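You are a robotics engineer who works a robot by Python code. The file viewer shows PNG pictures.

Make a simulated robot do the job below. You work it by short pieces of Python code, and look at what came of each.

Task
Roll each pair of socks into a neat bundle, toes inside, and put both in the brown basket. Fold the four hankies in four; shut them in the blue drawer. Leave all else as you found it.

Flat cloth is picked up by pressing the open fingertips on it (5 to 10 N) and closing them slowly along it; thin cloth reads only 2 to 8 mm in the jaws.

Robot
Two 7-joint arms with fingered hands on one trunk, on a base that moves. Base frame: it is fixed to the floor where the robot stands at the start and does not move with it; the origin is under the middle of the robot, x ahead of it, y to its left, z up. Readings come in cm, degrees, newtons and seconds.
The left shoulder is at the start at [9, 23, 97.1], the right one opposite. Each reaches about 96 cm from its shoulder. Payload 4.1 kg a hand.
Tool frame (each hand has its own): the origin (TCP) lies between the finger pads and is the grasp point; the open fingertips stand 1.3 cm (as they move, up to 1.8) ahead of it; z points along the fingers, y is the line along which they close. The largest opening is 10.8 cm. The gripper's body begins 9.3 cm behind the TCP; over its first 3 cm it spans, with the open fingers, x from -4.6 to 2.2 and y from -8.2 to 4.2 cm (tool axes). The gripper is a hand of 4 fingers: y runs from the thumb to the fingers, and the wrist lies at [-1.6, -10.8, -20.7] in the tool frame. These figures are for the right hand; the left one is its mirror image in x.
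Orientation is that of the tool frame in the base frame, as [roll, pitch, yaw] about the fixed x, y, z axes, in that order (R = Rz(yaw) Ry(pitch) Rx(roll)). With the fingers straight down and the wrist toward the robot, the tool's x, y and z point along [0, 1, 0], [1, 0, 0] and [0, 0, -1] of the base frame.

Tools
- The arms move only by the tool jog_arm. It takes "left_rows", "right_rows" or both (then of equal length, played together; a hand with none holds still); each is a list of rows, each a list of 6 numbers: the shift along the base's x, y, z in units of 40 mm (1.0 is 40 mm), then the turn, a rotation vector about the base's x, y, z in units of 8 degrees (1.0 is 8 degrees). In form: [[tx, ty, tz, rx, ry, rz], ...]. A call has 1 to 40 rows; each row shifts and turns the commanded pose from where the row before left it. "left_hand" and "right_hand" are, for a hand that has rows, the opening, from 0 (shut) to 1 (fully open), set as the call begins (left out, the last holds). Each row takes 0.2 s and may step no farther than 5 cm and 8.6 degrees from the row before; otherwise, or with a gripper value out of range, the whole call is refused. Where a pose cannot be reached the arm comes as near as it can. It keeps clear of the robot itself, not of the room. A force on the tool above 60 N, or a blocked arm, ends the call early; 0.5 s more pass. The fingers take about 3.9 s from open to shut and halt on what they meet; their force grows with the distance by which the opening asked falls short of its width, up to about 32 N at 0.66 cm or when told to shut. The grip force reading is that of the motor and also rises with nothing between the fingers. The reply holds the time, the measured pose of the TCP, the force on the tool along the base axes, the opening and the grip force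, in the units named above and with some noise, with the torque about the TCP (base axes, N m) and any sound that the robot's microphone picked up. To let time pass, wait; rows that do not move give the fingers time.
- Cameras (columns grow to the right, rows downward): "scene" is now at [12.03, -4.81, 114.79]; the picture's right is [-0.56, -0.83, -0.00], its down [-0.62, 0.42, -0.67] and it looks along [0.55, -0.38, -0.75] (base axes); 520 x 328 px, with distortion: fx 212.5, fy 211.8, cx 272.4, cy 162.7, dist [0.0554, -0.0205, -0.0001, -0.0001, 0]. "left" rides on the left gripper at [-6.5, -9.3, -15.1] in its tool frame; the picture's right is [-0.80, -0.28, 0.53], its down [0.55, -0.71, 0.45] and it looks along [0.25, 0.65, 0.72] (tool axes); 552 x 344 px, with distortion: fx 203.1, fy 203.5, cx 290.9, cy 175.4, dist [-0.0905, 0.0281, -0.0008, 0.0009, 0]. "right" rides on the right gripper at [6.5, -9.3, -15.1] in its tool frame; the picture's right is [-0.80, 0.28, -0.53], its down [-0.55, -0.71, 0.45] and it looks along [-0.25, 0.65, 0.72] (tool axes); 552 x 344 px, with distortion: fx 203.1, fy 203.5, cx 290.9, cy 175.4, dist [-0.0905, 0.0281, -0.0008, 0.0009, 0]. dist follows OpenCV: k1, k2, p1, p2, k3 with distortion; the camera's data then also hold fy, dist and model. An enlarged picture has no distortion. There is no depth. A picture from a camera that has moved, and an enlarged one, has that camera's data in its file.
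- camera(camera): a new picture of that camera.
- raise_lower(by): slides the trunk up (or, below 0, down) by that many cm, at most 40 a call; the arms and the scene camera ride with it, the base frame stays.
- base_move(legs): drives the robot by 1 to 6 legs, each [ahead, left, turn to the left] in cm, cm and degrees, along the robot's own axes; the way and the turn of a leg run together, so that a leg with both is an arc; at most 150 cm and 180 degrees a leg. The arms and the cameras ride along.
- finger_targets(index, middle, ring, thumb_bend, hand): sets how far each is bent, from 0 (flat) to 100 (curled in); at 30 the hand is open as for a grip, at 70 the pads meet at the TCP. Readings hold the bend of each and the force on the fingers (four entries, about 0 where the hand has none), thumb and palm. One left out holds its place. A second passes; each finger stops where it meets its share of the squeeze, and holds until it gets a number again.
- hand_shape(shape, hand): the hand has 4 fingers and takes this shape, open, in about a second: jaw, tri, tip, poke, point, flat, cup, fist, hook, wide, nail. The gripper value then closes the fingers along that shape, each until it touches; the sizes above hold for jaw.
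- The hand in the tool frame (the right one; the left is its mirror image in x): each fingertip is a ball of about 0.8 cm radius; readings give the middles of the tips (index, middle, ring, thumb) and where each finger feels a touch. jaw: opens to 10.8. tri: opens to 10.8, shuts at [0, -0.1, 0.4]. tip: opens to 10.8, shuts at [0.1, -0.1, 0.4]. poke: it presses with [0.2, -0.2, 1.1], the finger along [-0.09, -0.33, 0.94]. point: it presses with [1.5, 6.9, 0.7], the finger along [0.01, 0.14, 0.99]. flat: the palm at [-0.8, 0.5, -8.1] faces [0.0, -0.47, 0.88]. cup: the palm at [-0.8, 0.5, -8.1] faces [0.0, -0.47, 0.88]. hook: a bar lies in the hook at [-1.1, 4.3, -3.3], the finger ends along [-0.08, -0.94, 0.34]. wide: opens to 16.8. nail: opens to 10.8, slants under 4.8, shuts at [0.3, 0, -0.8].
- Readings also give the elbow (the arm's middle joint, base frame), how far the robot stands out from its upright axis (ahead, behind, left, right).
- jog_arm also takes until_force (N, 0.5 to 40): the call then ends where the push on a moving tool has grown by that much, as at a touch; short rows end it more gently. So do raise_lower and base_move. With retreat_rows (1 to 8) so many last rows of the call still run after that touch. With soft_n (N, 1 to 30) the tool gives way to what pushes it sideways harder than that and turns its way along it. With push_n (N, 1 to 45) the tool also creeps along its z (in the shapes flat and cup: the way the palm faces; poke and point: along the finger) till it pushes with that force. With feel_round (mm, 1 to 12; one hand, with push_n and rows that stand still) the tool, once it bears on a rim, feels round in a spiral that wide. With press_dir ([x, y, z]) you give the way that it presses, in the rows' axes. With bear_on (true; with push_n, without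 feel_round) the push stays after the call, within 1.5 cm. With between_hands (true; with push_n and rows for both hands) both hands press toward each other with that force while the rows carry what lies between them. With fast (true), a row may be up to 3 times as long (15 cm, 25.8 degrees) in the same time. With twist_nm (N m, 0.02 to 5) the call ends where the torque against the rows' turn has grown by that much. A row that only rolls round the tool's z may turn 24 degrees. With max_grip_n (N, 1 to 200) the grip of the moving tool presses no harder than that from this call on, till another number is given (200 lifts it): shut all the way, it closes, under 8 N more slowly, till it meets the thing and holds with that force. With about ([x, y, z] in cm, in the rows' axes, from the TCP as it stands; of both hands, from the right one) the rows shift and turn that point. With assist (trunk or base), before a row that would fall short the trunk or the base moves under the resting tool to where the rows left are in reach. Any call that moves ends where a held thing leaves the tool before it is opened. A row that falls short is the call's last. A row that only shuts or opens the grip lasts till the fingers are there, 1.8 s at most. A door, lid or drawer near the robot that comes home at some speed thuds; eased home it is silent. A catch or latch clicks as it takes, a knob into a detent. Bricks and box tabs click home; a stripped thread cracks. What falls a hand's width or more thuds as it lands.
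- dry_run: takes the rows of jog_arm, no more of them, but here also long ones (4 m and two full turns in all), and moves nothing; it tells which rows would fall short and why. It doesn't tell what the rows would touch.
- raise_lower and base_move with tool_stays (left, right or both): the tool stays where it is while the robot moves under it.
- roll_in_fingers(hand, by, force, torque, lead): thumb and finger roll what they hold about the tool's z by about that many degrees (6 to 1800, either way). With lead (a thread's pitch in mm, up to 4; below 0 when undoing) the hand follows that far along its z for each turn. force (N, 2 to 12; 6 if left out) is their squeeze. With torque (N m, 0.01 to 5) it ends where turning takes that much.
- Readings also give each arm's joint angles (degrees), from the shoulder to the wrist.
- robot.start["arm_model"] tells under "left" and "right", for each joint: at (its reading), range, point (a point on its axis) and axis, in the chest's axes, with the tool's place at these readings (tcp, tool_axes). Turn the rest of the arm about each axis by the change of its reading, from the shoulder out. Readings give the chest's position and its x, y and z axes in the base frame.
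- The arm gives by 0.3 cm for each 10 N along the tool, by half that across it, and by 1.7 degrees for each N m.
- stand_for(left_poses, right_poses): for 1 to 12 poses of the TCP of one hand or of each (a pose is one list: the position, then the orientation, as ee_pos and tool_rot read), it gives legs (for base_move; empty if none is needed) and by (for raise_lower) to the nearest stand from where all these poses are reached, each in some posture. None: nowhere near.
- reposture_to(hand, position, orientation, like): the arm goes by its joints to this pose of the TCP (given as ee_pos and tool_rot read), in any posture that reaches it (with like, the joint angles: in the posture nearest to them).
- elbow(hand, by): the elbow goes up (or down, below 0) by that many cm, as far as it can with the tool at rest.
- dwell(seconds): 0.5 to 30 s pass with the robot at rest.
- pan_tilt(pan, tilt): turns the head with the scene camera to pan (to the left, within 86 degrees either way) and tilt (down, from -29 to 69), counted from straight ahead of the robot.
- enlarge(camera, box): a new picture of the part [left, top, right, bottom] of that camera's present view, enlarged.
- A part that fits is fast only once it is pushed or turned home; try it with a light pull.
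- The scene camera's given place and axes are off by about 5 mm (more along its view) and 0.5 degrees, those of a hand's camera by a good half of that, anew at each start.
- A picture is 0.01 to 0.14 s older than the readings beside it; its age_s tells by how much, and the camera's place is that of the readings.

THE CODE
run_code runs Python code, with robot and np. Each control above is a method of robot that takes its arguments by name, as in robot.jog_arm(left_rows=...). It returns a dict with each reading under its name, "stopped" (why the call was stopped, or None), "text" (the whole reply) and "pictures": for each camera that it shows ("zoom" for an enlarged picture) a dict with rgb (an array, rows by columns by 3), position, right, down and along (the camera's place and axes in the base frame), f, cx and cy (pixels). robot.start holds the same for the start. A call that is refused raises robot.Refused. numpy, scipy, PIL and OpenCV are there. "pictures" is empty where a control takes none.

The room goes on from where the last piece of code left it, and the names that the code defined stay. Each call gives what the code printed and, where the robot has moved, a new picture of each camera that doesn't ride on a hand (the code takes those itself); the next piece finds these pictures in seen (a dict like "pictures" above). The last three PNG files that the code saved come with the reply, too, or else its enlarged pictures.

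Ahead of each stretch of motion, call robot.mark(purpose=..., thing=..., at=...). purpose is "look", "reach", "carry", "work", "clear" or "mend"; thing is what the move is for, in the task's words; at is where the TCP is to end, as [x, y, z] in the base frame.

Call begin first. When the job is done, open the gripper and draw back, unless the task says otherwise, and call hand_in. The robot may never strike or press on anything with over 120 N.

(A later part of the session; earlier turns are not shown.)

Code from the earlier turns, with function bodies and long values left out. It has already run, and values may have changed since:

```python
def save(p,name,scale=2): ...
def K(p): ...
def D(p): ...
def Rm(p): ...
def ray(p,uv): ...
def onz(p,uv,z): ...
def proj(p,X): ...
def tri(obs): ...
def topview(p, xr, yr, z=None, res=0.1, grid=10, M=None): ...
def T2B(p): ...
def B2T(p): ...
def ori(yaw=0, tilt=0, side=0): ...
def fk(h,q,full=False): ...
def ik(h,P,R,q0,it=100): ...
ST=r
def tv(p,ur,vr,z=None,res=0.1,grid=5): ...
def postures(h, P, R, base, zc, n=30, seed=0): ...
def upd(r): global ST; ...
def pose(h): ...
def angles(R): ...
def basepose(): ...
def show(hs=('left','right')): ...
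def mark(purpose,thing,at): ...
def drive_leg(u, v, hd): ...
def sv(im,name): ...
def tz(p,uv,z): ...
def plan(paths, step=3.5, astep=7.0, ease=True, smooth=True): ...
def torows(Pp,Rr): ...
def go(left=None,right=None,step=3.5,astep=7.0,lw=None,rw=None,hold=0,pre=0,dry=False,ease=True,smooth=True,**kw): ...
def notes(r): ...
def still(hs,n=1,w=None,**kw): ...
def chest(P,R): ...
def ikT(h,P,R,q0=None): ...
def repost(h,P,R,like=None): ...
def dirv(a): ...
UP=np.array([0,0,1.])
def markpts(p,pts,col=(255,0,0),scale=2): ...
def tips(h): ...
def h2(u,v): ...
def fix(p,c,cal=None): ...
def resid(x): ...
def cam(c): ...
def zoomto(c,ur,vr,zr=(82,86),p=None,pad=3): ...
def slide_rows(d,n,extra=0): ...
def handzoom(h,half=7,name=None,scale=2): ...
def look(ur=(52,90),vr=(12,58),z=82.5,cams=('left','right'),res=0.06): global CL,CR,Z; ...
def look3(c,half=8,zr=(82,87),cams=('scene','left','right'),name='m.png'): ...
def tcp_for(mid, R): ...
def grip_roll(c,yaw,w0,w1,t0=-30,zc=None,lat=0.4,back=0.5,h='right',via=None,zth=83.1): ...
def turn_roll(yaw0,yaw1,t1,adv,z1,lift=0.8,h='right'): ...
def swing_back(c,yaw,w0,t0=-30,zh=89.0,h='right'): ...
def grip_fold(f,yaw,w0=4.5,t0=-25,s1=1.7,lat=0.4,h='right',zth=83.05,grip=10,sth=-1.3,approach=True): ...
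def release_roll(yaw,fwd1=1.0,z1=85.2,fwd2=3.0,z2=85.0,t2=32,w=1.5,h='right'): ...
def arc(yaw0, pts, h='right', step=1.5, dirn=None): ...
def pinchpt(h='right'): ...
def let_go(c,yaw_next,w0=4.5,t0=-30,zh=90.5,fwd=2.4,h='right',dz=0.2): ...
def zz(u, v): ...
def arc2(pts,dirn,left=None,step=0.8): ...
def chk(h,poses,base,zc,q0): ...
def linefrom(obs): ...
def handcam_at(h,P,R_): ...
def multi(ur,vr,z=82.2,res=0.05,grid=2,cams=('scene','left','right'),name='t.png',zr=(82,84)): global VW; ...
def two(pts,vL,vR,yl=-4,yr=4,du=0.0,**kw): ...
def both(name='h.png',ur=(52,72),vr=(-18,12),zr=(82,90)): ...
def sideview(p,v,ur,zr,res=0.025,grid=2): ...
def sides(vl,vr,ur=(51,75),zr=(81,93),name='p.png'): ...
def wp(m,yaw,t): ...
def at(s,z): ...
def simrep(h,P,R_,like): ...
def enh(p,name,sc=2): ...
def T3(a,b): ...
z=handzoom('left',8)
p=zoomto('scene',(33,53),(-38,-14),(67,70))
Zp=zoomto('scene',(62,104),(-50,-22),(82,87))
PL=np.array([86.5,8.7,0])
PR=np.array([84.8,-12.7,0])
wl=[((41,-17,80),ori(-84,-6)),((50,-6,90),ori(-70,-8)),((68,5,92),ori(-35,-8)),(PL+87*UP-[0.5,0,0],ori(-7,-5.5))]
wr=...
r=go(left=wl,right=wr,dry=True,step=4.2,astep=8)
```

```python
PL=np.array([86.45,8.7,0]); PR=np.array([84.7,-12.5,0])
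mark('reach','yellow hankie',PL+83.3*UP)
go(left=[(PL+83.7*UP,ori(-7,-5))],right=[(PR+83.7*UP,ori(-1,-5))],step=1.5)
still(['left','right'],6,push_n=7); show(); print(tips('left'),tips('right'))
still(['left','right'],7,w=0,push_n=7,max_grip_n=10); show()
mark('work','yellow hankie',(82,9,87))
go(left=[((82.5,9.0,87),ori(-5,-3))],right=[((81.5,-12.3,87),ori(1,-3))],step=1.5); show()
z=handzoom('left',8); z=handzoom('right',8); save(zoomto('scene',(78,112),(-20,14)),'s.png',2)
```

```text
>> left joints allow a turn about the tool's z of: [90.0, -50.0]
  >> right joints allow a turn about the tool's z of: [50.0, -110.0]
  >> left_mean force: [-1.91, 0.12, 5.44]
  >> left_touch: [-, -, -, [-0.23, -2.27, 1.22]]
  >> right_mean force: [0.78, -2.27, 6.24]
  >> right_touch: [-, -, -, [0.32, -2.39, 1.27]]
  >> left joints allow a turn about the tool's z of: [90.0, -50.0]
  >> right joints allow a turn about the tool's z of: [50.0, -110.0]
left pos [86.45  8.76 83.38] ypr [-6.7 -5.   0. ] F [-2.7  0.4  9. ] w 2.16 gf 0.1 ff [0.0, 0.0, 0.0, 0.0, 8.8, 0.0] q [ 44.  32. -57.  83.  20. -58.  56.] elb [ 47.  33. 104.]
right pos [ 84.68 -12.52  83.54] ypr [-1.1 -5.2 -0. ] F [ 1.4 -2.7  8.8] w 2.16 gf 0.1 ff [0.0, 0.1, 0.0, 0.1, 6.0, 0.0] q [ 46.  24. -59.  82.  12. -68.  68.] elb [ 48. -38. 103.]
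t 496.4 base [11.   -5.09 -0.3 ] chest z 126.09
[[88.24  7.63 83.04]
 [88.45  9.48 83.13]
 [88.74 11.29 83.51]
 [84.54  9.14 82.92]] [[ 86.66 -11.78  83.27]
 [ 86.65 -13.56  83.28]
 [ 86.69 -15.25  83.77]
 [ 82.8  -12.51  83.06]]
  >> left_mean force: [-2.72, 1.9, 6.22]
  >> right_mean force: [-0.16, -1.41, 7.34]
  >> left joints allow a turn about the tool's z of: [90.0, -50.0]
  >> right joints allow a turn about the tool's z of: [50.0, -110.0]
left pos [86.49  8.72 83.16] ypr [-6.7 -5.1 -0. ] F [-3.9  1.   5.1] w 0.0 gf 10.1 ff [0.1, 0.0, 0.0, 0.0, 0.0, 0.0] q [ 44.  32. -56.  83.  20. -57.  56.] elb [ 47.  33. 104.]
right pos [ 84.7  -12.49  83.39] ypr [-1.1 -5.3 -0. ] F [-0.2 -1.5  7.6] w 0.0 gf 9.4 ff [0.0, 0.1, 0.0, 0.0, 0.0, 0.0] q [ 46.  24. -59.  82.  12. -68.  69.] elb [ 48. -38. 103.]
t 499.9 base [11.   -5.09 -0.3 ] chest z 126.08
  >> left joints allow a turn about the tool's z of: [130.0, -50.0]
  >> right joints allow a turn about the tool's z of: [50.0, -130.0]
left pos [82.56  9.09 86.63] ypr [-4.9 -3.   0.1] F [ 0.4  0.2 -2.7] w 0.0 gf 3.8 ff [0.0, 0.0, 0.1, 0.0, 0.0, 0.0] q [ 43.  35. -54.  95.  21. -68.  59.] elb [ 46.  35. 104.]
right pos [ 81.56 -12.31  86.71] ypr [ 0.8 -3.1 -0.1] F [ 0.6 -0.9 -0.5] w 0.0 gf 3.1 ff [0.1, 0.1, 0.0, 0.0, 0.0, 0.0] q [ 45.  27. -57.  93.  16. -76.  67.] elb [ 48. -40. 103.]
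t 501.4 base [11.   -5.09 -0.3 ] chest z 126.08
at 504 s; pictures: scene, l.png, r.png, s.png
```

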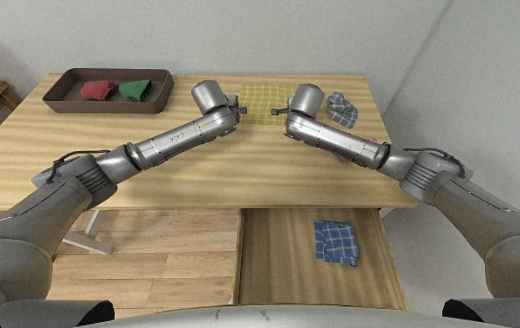

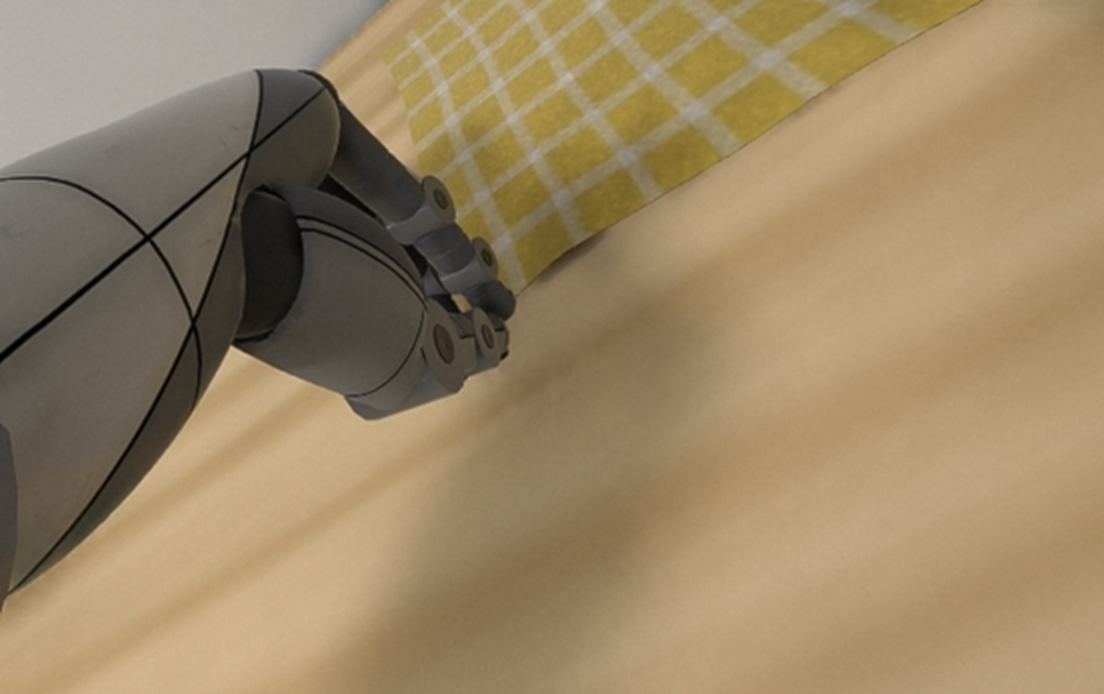

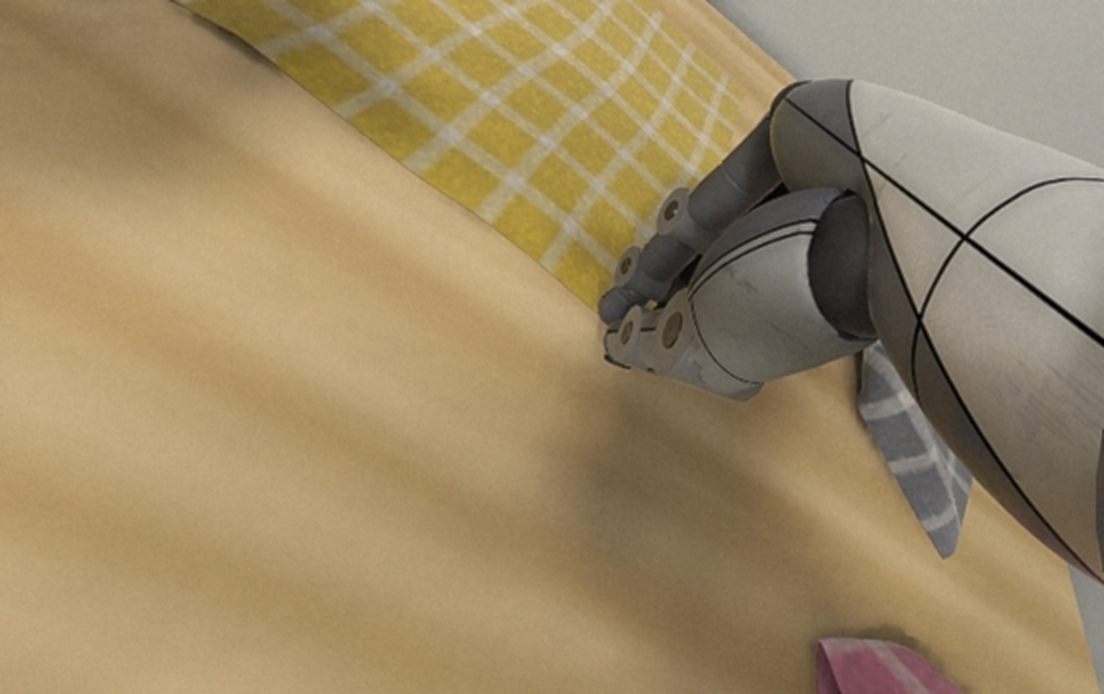

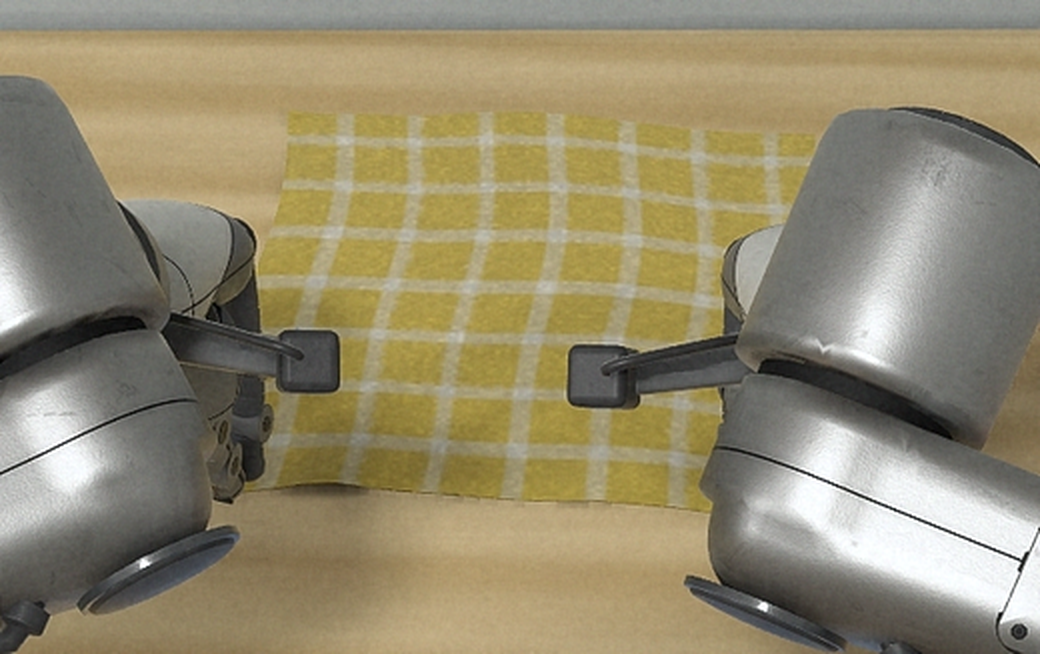

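```python
PL=np.array([87.95,8.6,0]); PR=np.array([86.25,-12.6,0])
mark('mend','yellow hankie',PL+83.3*UP)
go(left=[(PL+86*UP-[1,0,0],ori(-7,-1)),(PL+83.7*UP,ori(-7,-1))],right=[(PR+86*UP-[1,0,0],ori(-1,-1)),(PR+83.8*UP,ori(-1,-1))],step=1.5,lw=3.2,rw=3.2)
still(['left','right'],5,push_n=7); show(); print(tips('left'),tips('right'))
still(['left','right'],8,w=0,push_n=7,max_grip_n=10); show()
mark('work','yellow hankie',(84,9,87))
go(left=[((84,9.0,87),ori(-5,0))],right=[((83,-12.3,87),ori(1,0))],step=1.5); show()
z=handzoom('left',8); z=handzoom('right',8); save(zoomto('scene',(78,112),(-20,14)),'s.png',2)
```

```text
>> left joints allow a turn about the tool's z of: [80.0, -50.0]
  >> right joints allow a turn about the tool's z of: [50.0, -90.0]
  >> left_mean force: [0.12, 0.78, 4.71]
  >> left_touch: [-, -, -, [-0.19, -2.74, 1.3]]
  >> right_mean force: [0.57, -0.58, 4.46]
  >> right_touch: [-, -, -, [0.23, -2.7, 1.33]]
  >> left joints allow a turn about the tool's z of: [80.0, -50.0]
  >> right joints allow a turn about the tool's z of: [50.0, -90.0]
left pos [87.92  8.51 83.22] ypr [-7.1 -1.  -0.1] F [-0.5  1.4  9.5] w 3.08 gf 0.0 ff [0.0, 0.0, 0.0, 0.0, 9.2, 0.0] q [ 48.  30. -57.  77.  27. -58.  52.] elb [ 49.  31. 105.]
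right pos [ 86.22 -12.58  83.31] ypr [-0.8 -0.7  0.3] F [ 0.9 -0.9  6.6] w 3.32 gf 0.0 ff [0.1, 0.0, 0.0, 0.1, 5.8, 0.0] q [ 49.  22. -58.  77.  20. -67.  64.] elb [ 50. -37. 104.]
t 507.5 base [11.   -5.09 -0.3 ] chest z 126.05
[[90.22  7.45 82.75]
 [90.38  9.25 82.82]
 [90.65 10.97 83.3 ]
 [85.61  8.93 82.9 ]] [[ 88.58 -11.79  82.93]
 [ 88.52 -13.57  82.94]
 [ 88.63 -15.36  83.35]
 [ 83.84 -12.64  83.04]]
  >> left_mean force: [-1.15, -1.15, 6.89]
  >> right_mean force: [1.7, 0.15, 6.94]
  >> left joints allow a turn about the tool's z of: [80.0, -50.0]
  >> right joints allow a turn about the tool's z of: [50.0, -90.0]
left pos [87.96  8.41 83.32] ypr [-7.1 -1.3 -0.1] F [-0.9 -1.3  6.9] w 0.0 gf 10.0 ff [0.0, 0.0, 0.0, 0.1, 0.0, 0.1] q [ 48.  30. -57.  78.  27. -58.  52.] elb [ 49.  31. 105.]
right pos [ 86.27 -12.48  83.47] ypr [-0.8 -0.9  0.3] F [1.  0.1 6.4] w 0.0 gf 10.4 ff [0.0, 0.0, 0.1, 0.1, 0.0, 0.0] q [ 49.  22. -58.  77.  19. -67.  64.] elb [ 50. -37. 104.]
t 511.6 base [11.   -5.09 -0.3 ] chest z 126.04
  >> left joints allow a turn about the tool's z of: [110.0, -50.0]
  >> right joints allow a turn about the tool's z of: [50.0, -110.0]
left pos [83.98  9.16 86.62] ypr [-5.   0.  -0.3] F [ 0.6 -0.7 -2.5] w 0.0 gf 2.9 ff [0.1, 0.0, 0.0, 0.1, 0.1, 0.0] q [ 45.  34. -54.  91.  26. -68.  56.] elb [ 47.  34. 105.]
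right pos [ 82.91 -12.45  86.54] ypr [ 0.9  0.2 -0. ] F [ 3.  -1.  -0.4] w 0.0 gf 10.6 ff [0.0, 0.1, 0.0, 0.0, 0.0, 0.0] q [ 48.  26. -56.  89.  21. -75.  64.] elb [ 49. -39. 104.]
t 513.1 base [11.   -5.09 -0.3 ] chest z 126.04
at 516 s; pictures: scene, l.png, r.png, s.png
```

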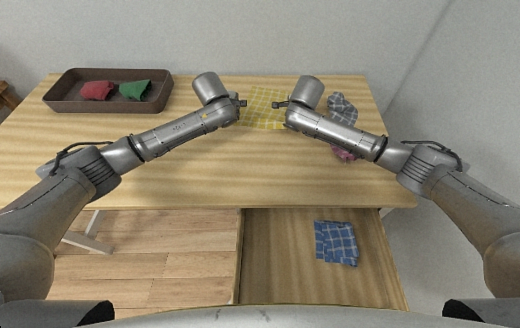

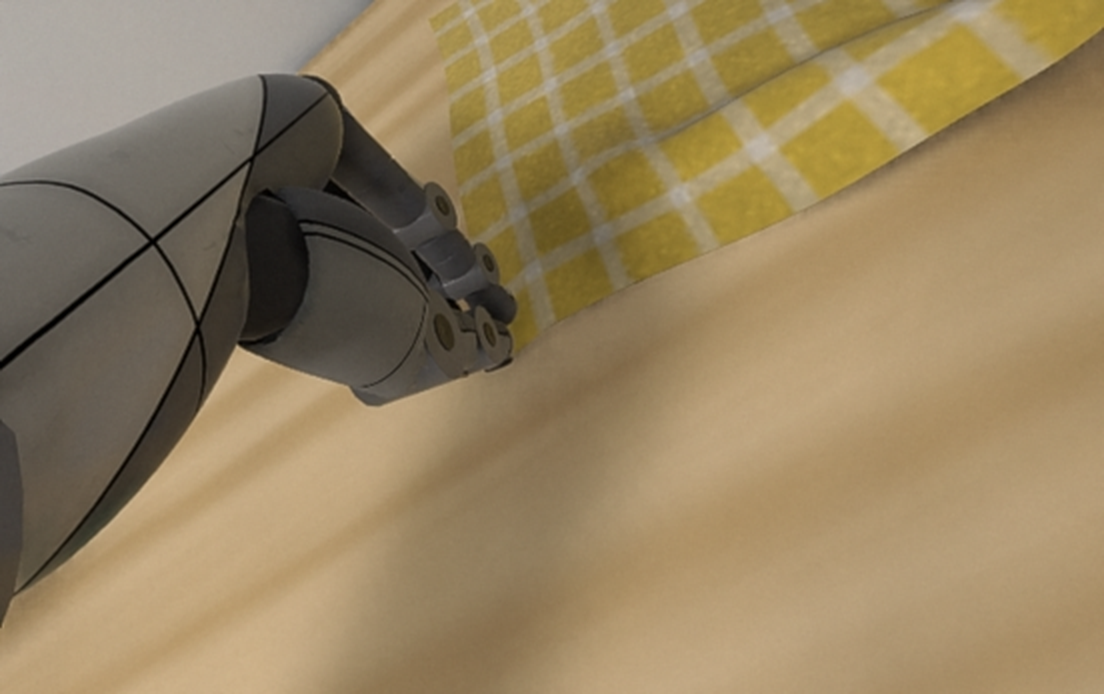

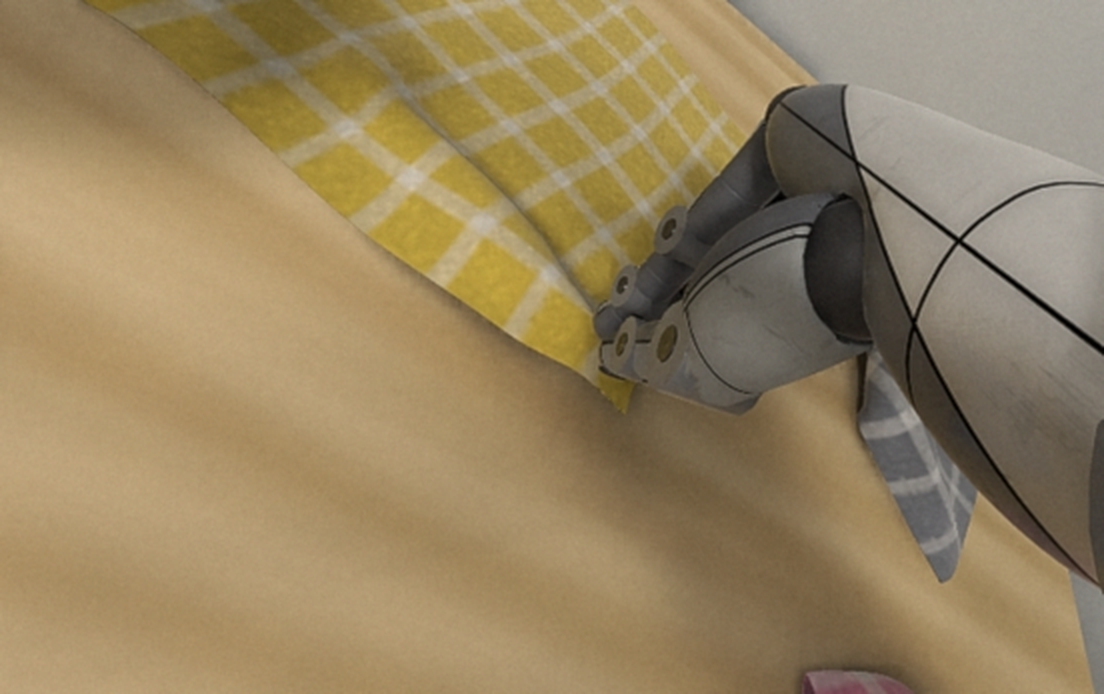

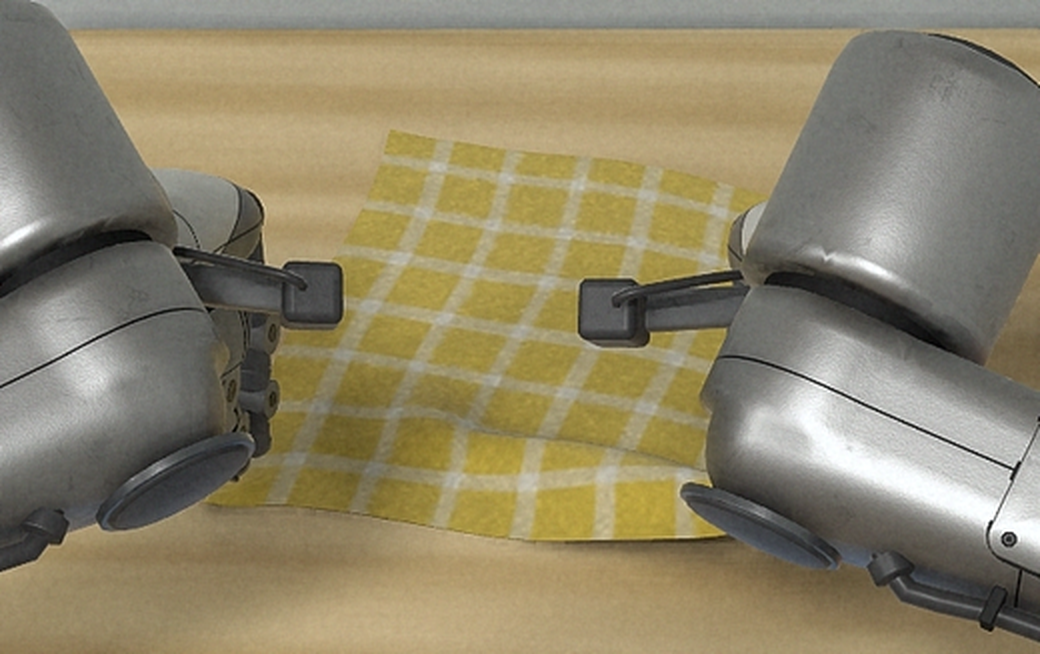

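```python
multi((78,114),(-20,16),cams=('scene','right','left'),res=0.065,z=82.25); print(tips('right'))
```

```text
[[ 82.87 -11.64  86.15]
 [ 83.12 -13.5   86.01]
 [ 82.94 -15.19  86.5 ]
 [ 82.06 -12.37  86.18]]
at 520 s; pictures: t.png
```

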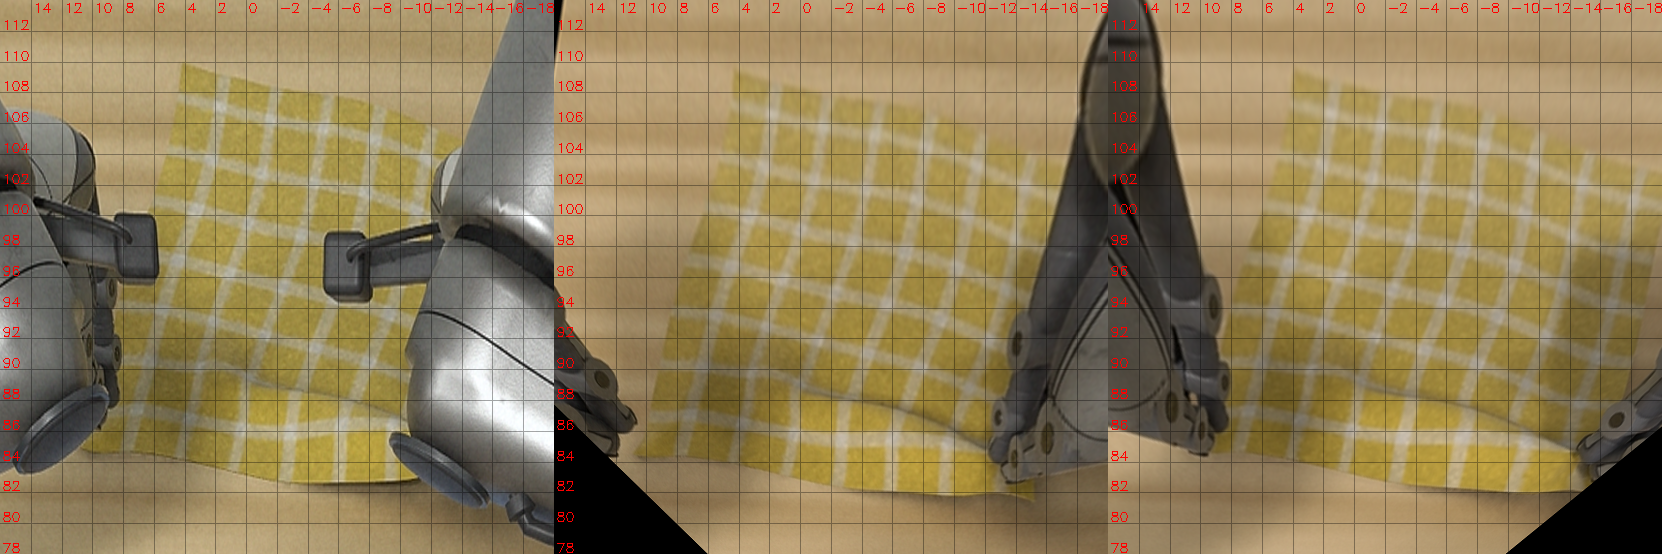

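```python
PL=np.array([87.65,7.7,0])
mark('mend','yellow hankie',PL+83.3*UP)
go(left=[(PL+86*UP-[1,0,0],ori(-11,0.5)),(PL+83.7*UP,ori(-12,0.5))],step=1.5,lw=3.2)
still(['left'],5,push_n=7); show(['left']); print(tips('left'))
still(['left'],8,w=0,push_n=7,max_grip_n=10); show(['left'])
mark('work','yellow hankie',(84,8.3,86.5))
go(left=[((84,8.3,86.6),ori(-6,0))],step=1.5); show()
z=handzoom('left',8); z=handzoom('right',8); save(zoomto('scene',(78,112),(-20,14)),'s.png',2)
```

```text
>> left joints allow a turn about the tool's z of: [70.0, -50.0]
  >> left_mean force: [-0.77, -0.42, 5.0]
  >> right_mean force: [3.3, -1.77, -0.2]
  >> left joints allow a turn about the tool's z of: [70.0, -50.0]
left pos [87.73  7.7  83.19] ypr [-12.1   0.3   0.2] F [-0.7  0.   7.7] w 3.24 gf 0.1 ff [0.0, 0.1, 0.0, 0.0, 0.0, 0.0] q [ 49.  30. -57.  77.  31. -57.  46.] elb [ 49.  31. 106.]
t 522.9 base [11.   -5.09 -0.3 ] chest z 126.04
[[89.65  6.39 82.78]
 [90.1   8.03 82.79]
 [90.68  9.94 83.09]
 [85.39  8.35 82.96]]
  >> left_mean force: [-1.31, 0.32, 7.07]
  >> right_mean force: [3.16, -1.82, 0.08]
  >> left joints allow a turn about the tool's z of: [70.0, -50.0]
left pos [87.65  7.61 83.25] ypr [-12.1   0.8   0.2] F [-1.4 -0.1  6.9] w 0.0 gf 9.7 ff [0.0, 0.0, 0.1, 0.0, 0.0, 0.0] q [ 49.  30. -57.  77.  32. -58.  46.] elb [ 49.  31. 106.]
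t 526.9 base [11.   -5.09 -0.3 ] chest z 126.04
  >> left joints allow a turn about the tool's z of: [100.0, -50.0]
left pos [83.98  8.38 86.24] ypr [-5.9 -0.1  0.1] F [ 0.4 -0.9 -1.3] w 0.0 gf 10.3 ff [0.0, 0.0, 0.1, 0.0, 0.0, 0.0] q [ 45.  33. -54.  90.  25. -68.  55.] elb [ 47.  34. 105.]
right pos [ 82.93 -12.46  86.52] ypr [ 0.9  0.3 -0. ] F [ 2.3 -2.2 -0.7] w 0.0 gf 2.9 ff [0.1, 0.0, 0.0, 0.0, 0.0, 0.1] q [ 48.  26. -56.  89.  21. -75.  64.] elb [ 49. -39. 104.]
t 528.4 base [11.   -5.09 -0.3 ] chest z 126.04
at 528 s; pictures: scene, l.png, r.png, s.png
```

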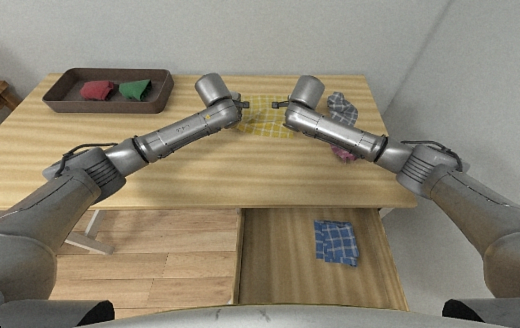

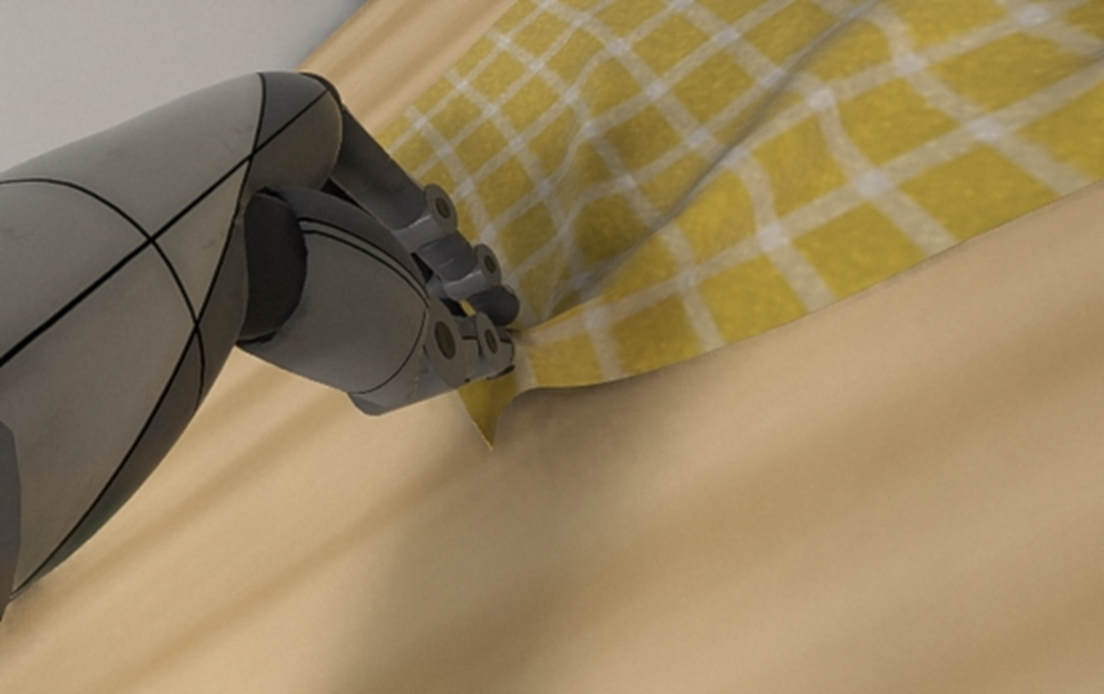

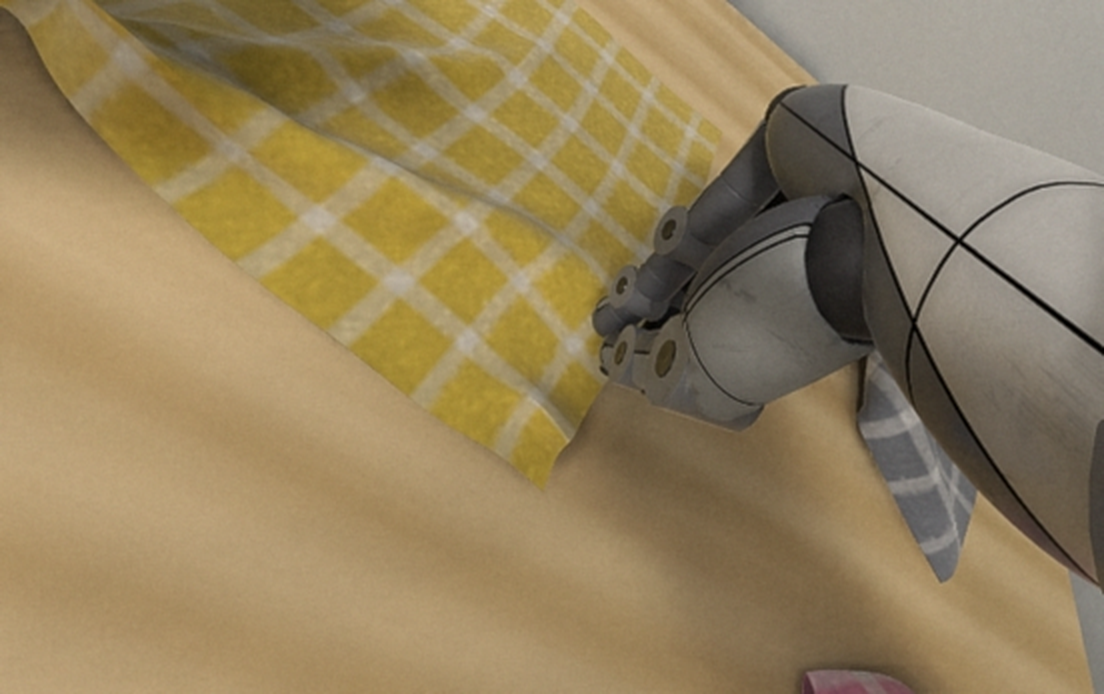

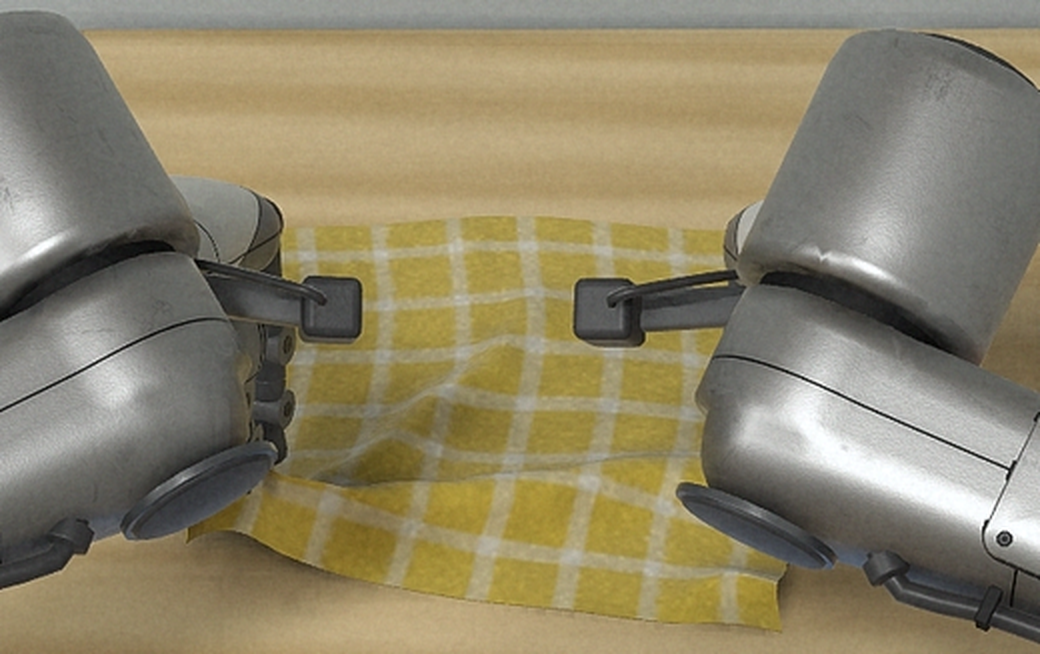

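```python
multi((72,108),(-20,16),cams=('scene','right','left'),res=0.065,z=82.25); print(tips('right'))
```

```text
[[ 83.03 -11.5   86.16]
 [ 83.27 -13.44  86.16]
 [ 83.32 -15.1   86.43]
 [ 82.03 -12.41  86.24]]
at 528 s; pictures: t.png
```

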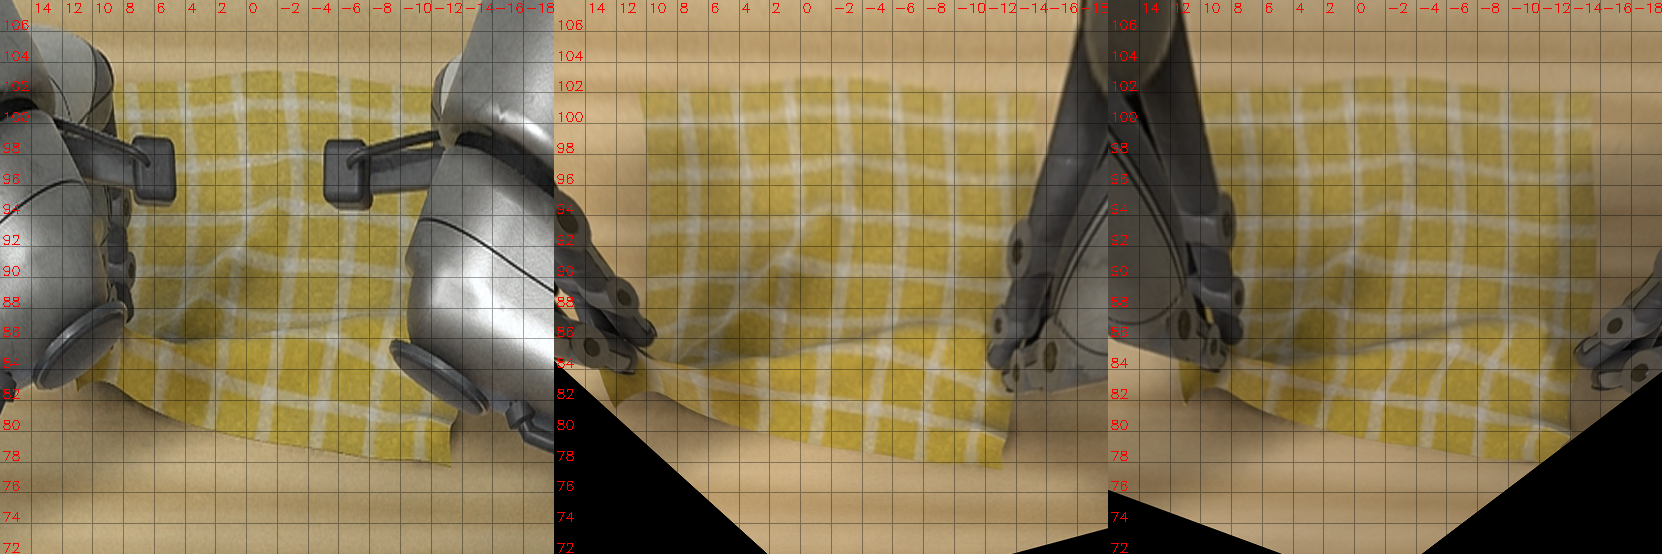

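```python
PR=np.array([81.6,-11.2,0])
mark('mend','yellow hankie',PR+83.3*UP)
go(right=[(PR+86*UP+[0.3,-0.2,0],ori(-4,0.5)),(PR+83.8*UP,ori(-5,0.5))],step=1.2,rw=3.7,pre=2)
still(['right'],5,push_n=7); show(['right']); print(tips('right'))
still(['right'],9,w=0,push_n=7,max_grip_n=10); show(['right'])
mark('work','yellow hankie',(76,8.3,88))
go(left=[((80.5,8.5,86.8),ori(-5,0)),((76,8.5,88),ori(-4,0))],right=[((80,-11.4,86),ori(-1,0)),((76,-11.6,88),ori(2,0))],step=1.6); show()
z=handzoom('left',8); z=handzoom('right',8); multi((66,104),(-20,16),cams=('scene','right','left'),res=0.065,z=82.25)
```

```text
>> right joints allow a turn about the tool's z of: [40.0, -120.0]
  >> left_mean force: [0.59, -0.99, -1.19]
  >> right_mean force: [1.07, 0.08, 4.47]
  >> right joints allow a turn about the tool's z of: [40.0, -120.0]
right pos [ 81.64 -11.14  83.31] ypr [-4.8  0.1  0.1] F [1.  0.7 7.7] w 3.86 gf 0.1 ff [0.1, 0.0, 0.0, 0.0, 0.0, 0.1] q [ 45.  22. -58.  86.  15. -77.  70.] elb [ 48. -37. 102.]
t 532.4 base [11.   -5.09 -0.3 ] chest z 126.04
[[ 84.31 -10.57  82.96]
 [ 84.13 -12.39  82.9 ]
 [ 84.02 -14.06  83.19]
 [ 78.93 -11.09  82.97]]
  >> left_mean force: [0.79, -1.11, -1.17]
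  >> right_mean force: [-0.22, -0.34, 7.39]
  >> right joints allow a turn about the tool's z of: [40.0, -120.0]
right pos [ 81.6  -11.14  83.51] ypr [-4.8  0.4  0.1] F [-0.2 -0.4  7.2] w 0.0 gf 10.2 ff [0.0, 0.0, 0.1, 0.0, 0.0, 0.0] q [ 45.  22. -58.  86.  15. -77.  70.] elb [ 48. -37. 102.]
t 536.5 base [11.   -5.09 -0.3 ] chest z 126.04
  >> left joints allow a turn about the tool's z of: [220.0, -40.0]
  >> right joints allow a turn about the tool's z of: [40.0, -230.0]
left pos [76.01  8.48 87.99] ypr [-4.   0.1 -0.2] F [ 1.3 -0.9 -1.1] w 0.0 gf 9.8 ff [0.0, 0.0, 0.0, 0.0, 0.1, 0.0] q [ 39.  37. -54. 108.  21. -78.  62.] elb [ 44.  37. 103.]
right pos [ 76.02 -11.65  87.76] ypr [ 1.6 -0.1  0. ] F [ 2.9 -1.6  0.3] w 0.0 gf 10.2 ff [0.0, 0.0, 0.0, 0.1, 0.1, 0.0] q [ 42.  28. -56. 104.  16. -84.  67.] elb [ 46. -41. 102.]
t 538.5 base [11.   -5.09 -0.3 ] chest z 126.05
at 538 s; pictures: scene, l.png, r.png, t.png
```

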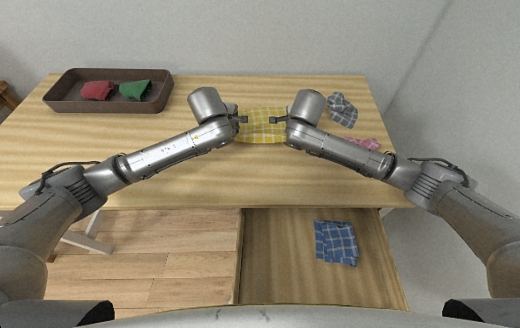

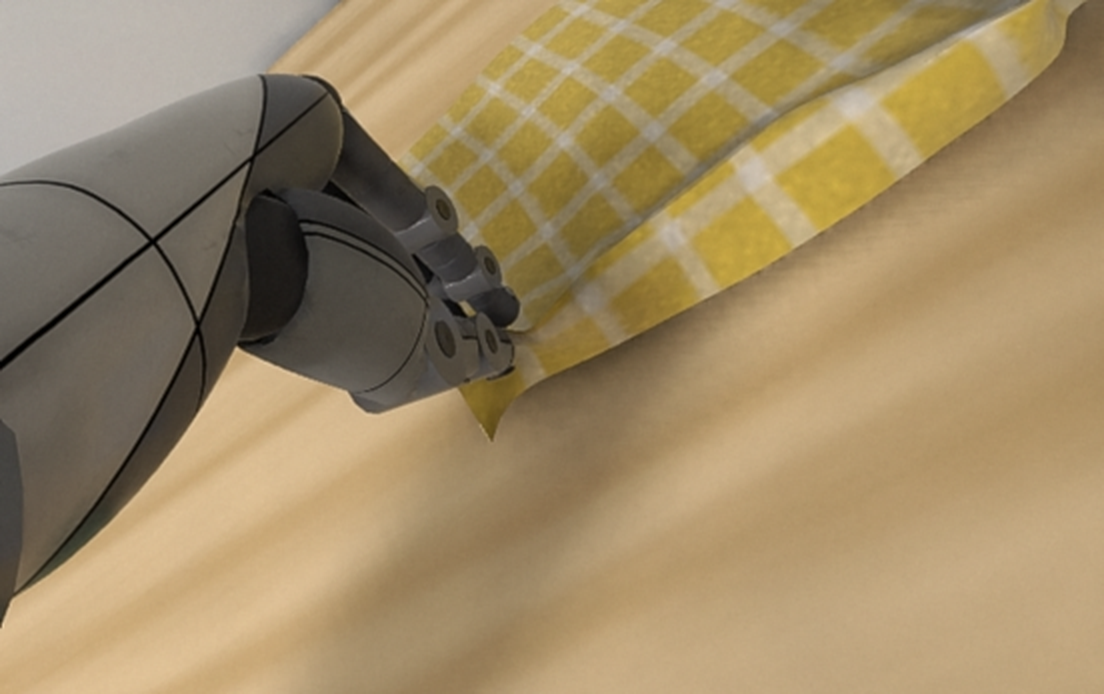

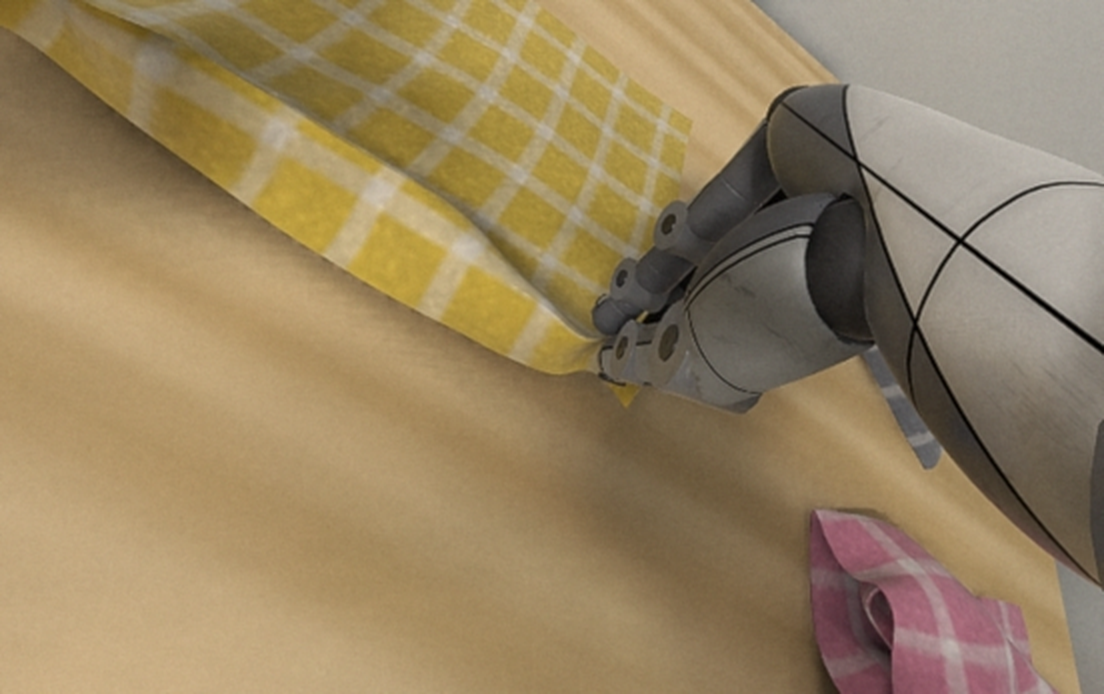

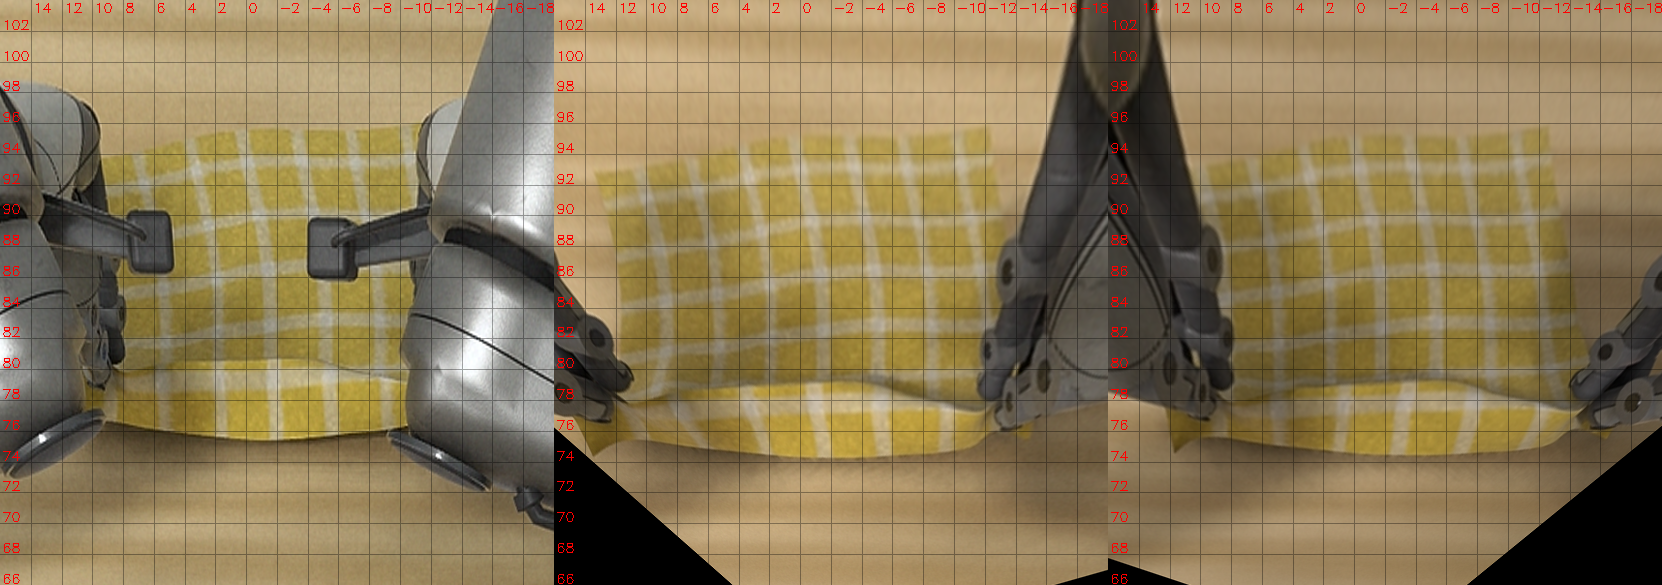

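```python
mark('work','yellow hankie',(62.5,8.4,89))
wl=[((70,8.4,87.5),ori(-4,-3)),((62.5,8.4,89),ori(-5,-3))]; wr=[((68.7,-11.8,87.5),ori(3,-3)),((61,-11.8,89),ori(4,-3))]
r=go(left=wl,right=wr,step=2.2,dry=True)
if 'every row' in r['text']:
    go(left=wl,right=wr,step=2.2); show()
    z=handzoom('left',8); z=handzoom('right',8); multi((56,88),(-20,16),cams=('scene','right','left'),res=0.065,z=82.25)
```

```text
8 rows; every row is in reach
left fingertips at the last pose, as now bent (base frame): [[62.5, -9.7, 88.5], [63.2, -8.0, 88.5], [63.4, -6.1, 89.0], [61.6, -8.5, 88.5]]
right fingertips at the last pose, as now bent (base frame): [[55.9, -26.8, 88.6], [55.8, -28.7, 88.5], [55.0, -30.4, 89.0], [54.6, -27.4, 88.5]]
  >> left joints allow a turn about the tool's z of: [310.0, -40.0]
  >> right joints allow a turn about the tool's z of: [40.0, -320.0]
left pos [62.54  8.42 89.01] ypr [-5.  -3.2  0.2] F [ 0.8 -2.  -0.5] w 0.0 gf 10.4 ff [0.0, 0.0, 0.0, 0.0, 0.0, 0.0] q [ 27.  41. -58. 132.   7. -89.  69.] elb [ 37.  41. 100.]
right pos [ 60.96 -11.8   88.96] ypr [ 4.3 -2.9 -0.3] F [2.  0.2 1.5] w 0.0 gf 10.4 ff [0.1, 0.1, 0.0, 0.0, 0.1, 0.0] q [ 30.  31. -64. 129.   3. -98.  72.] elb [ 39. -45.  98.]
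t 540.6 base [11.   -5.09 -0.3 ] chest z 126.11
at 541 s; pictures: scene, l.png, r.png, t.png
```

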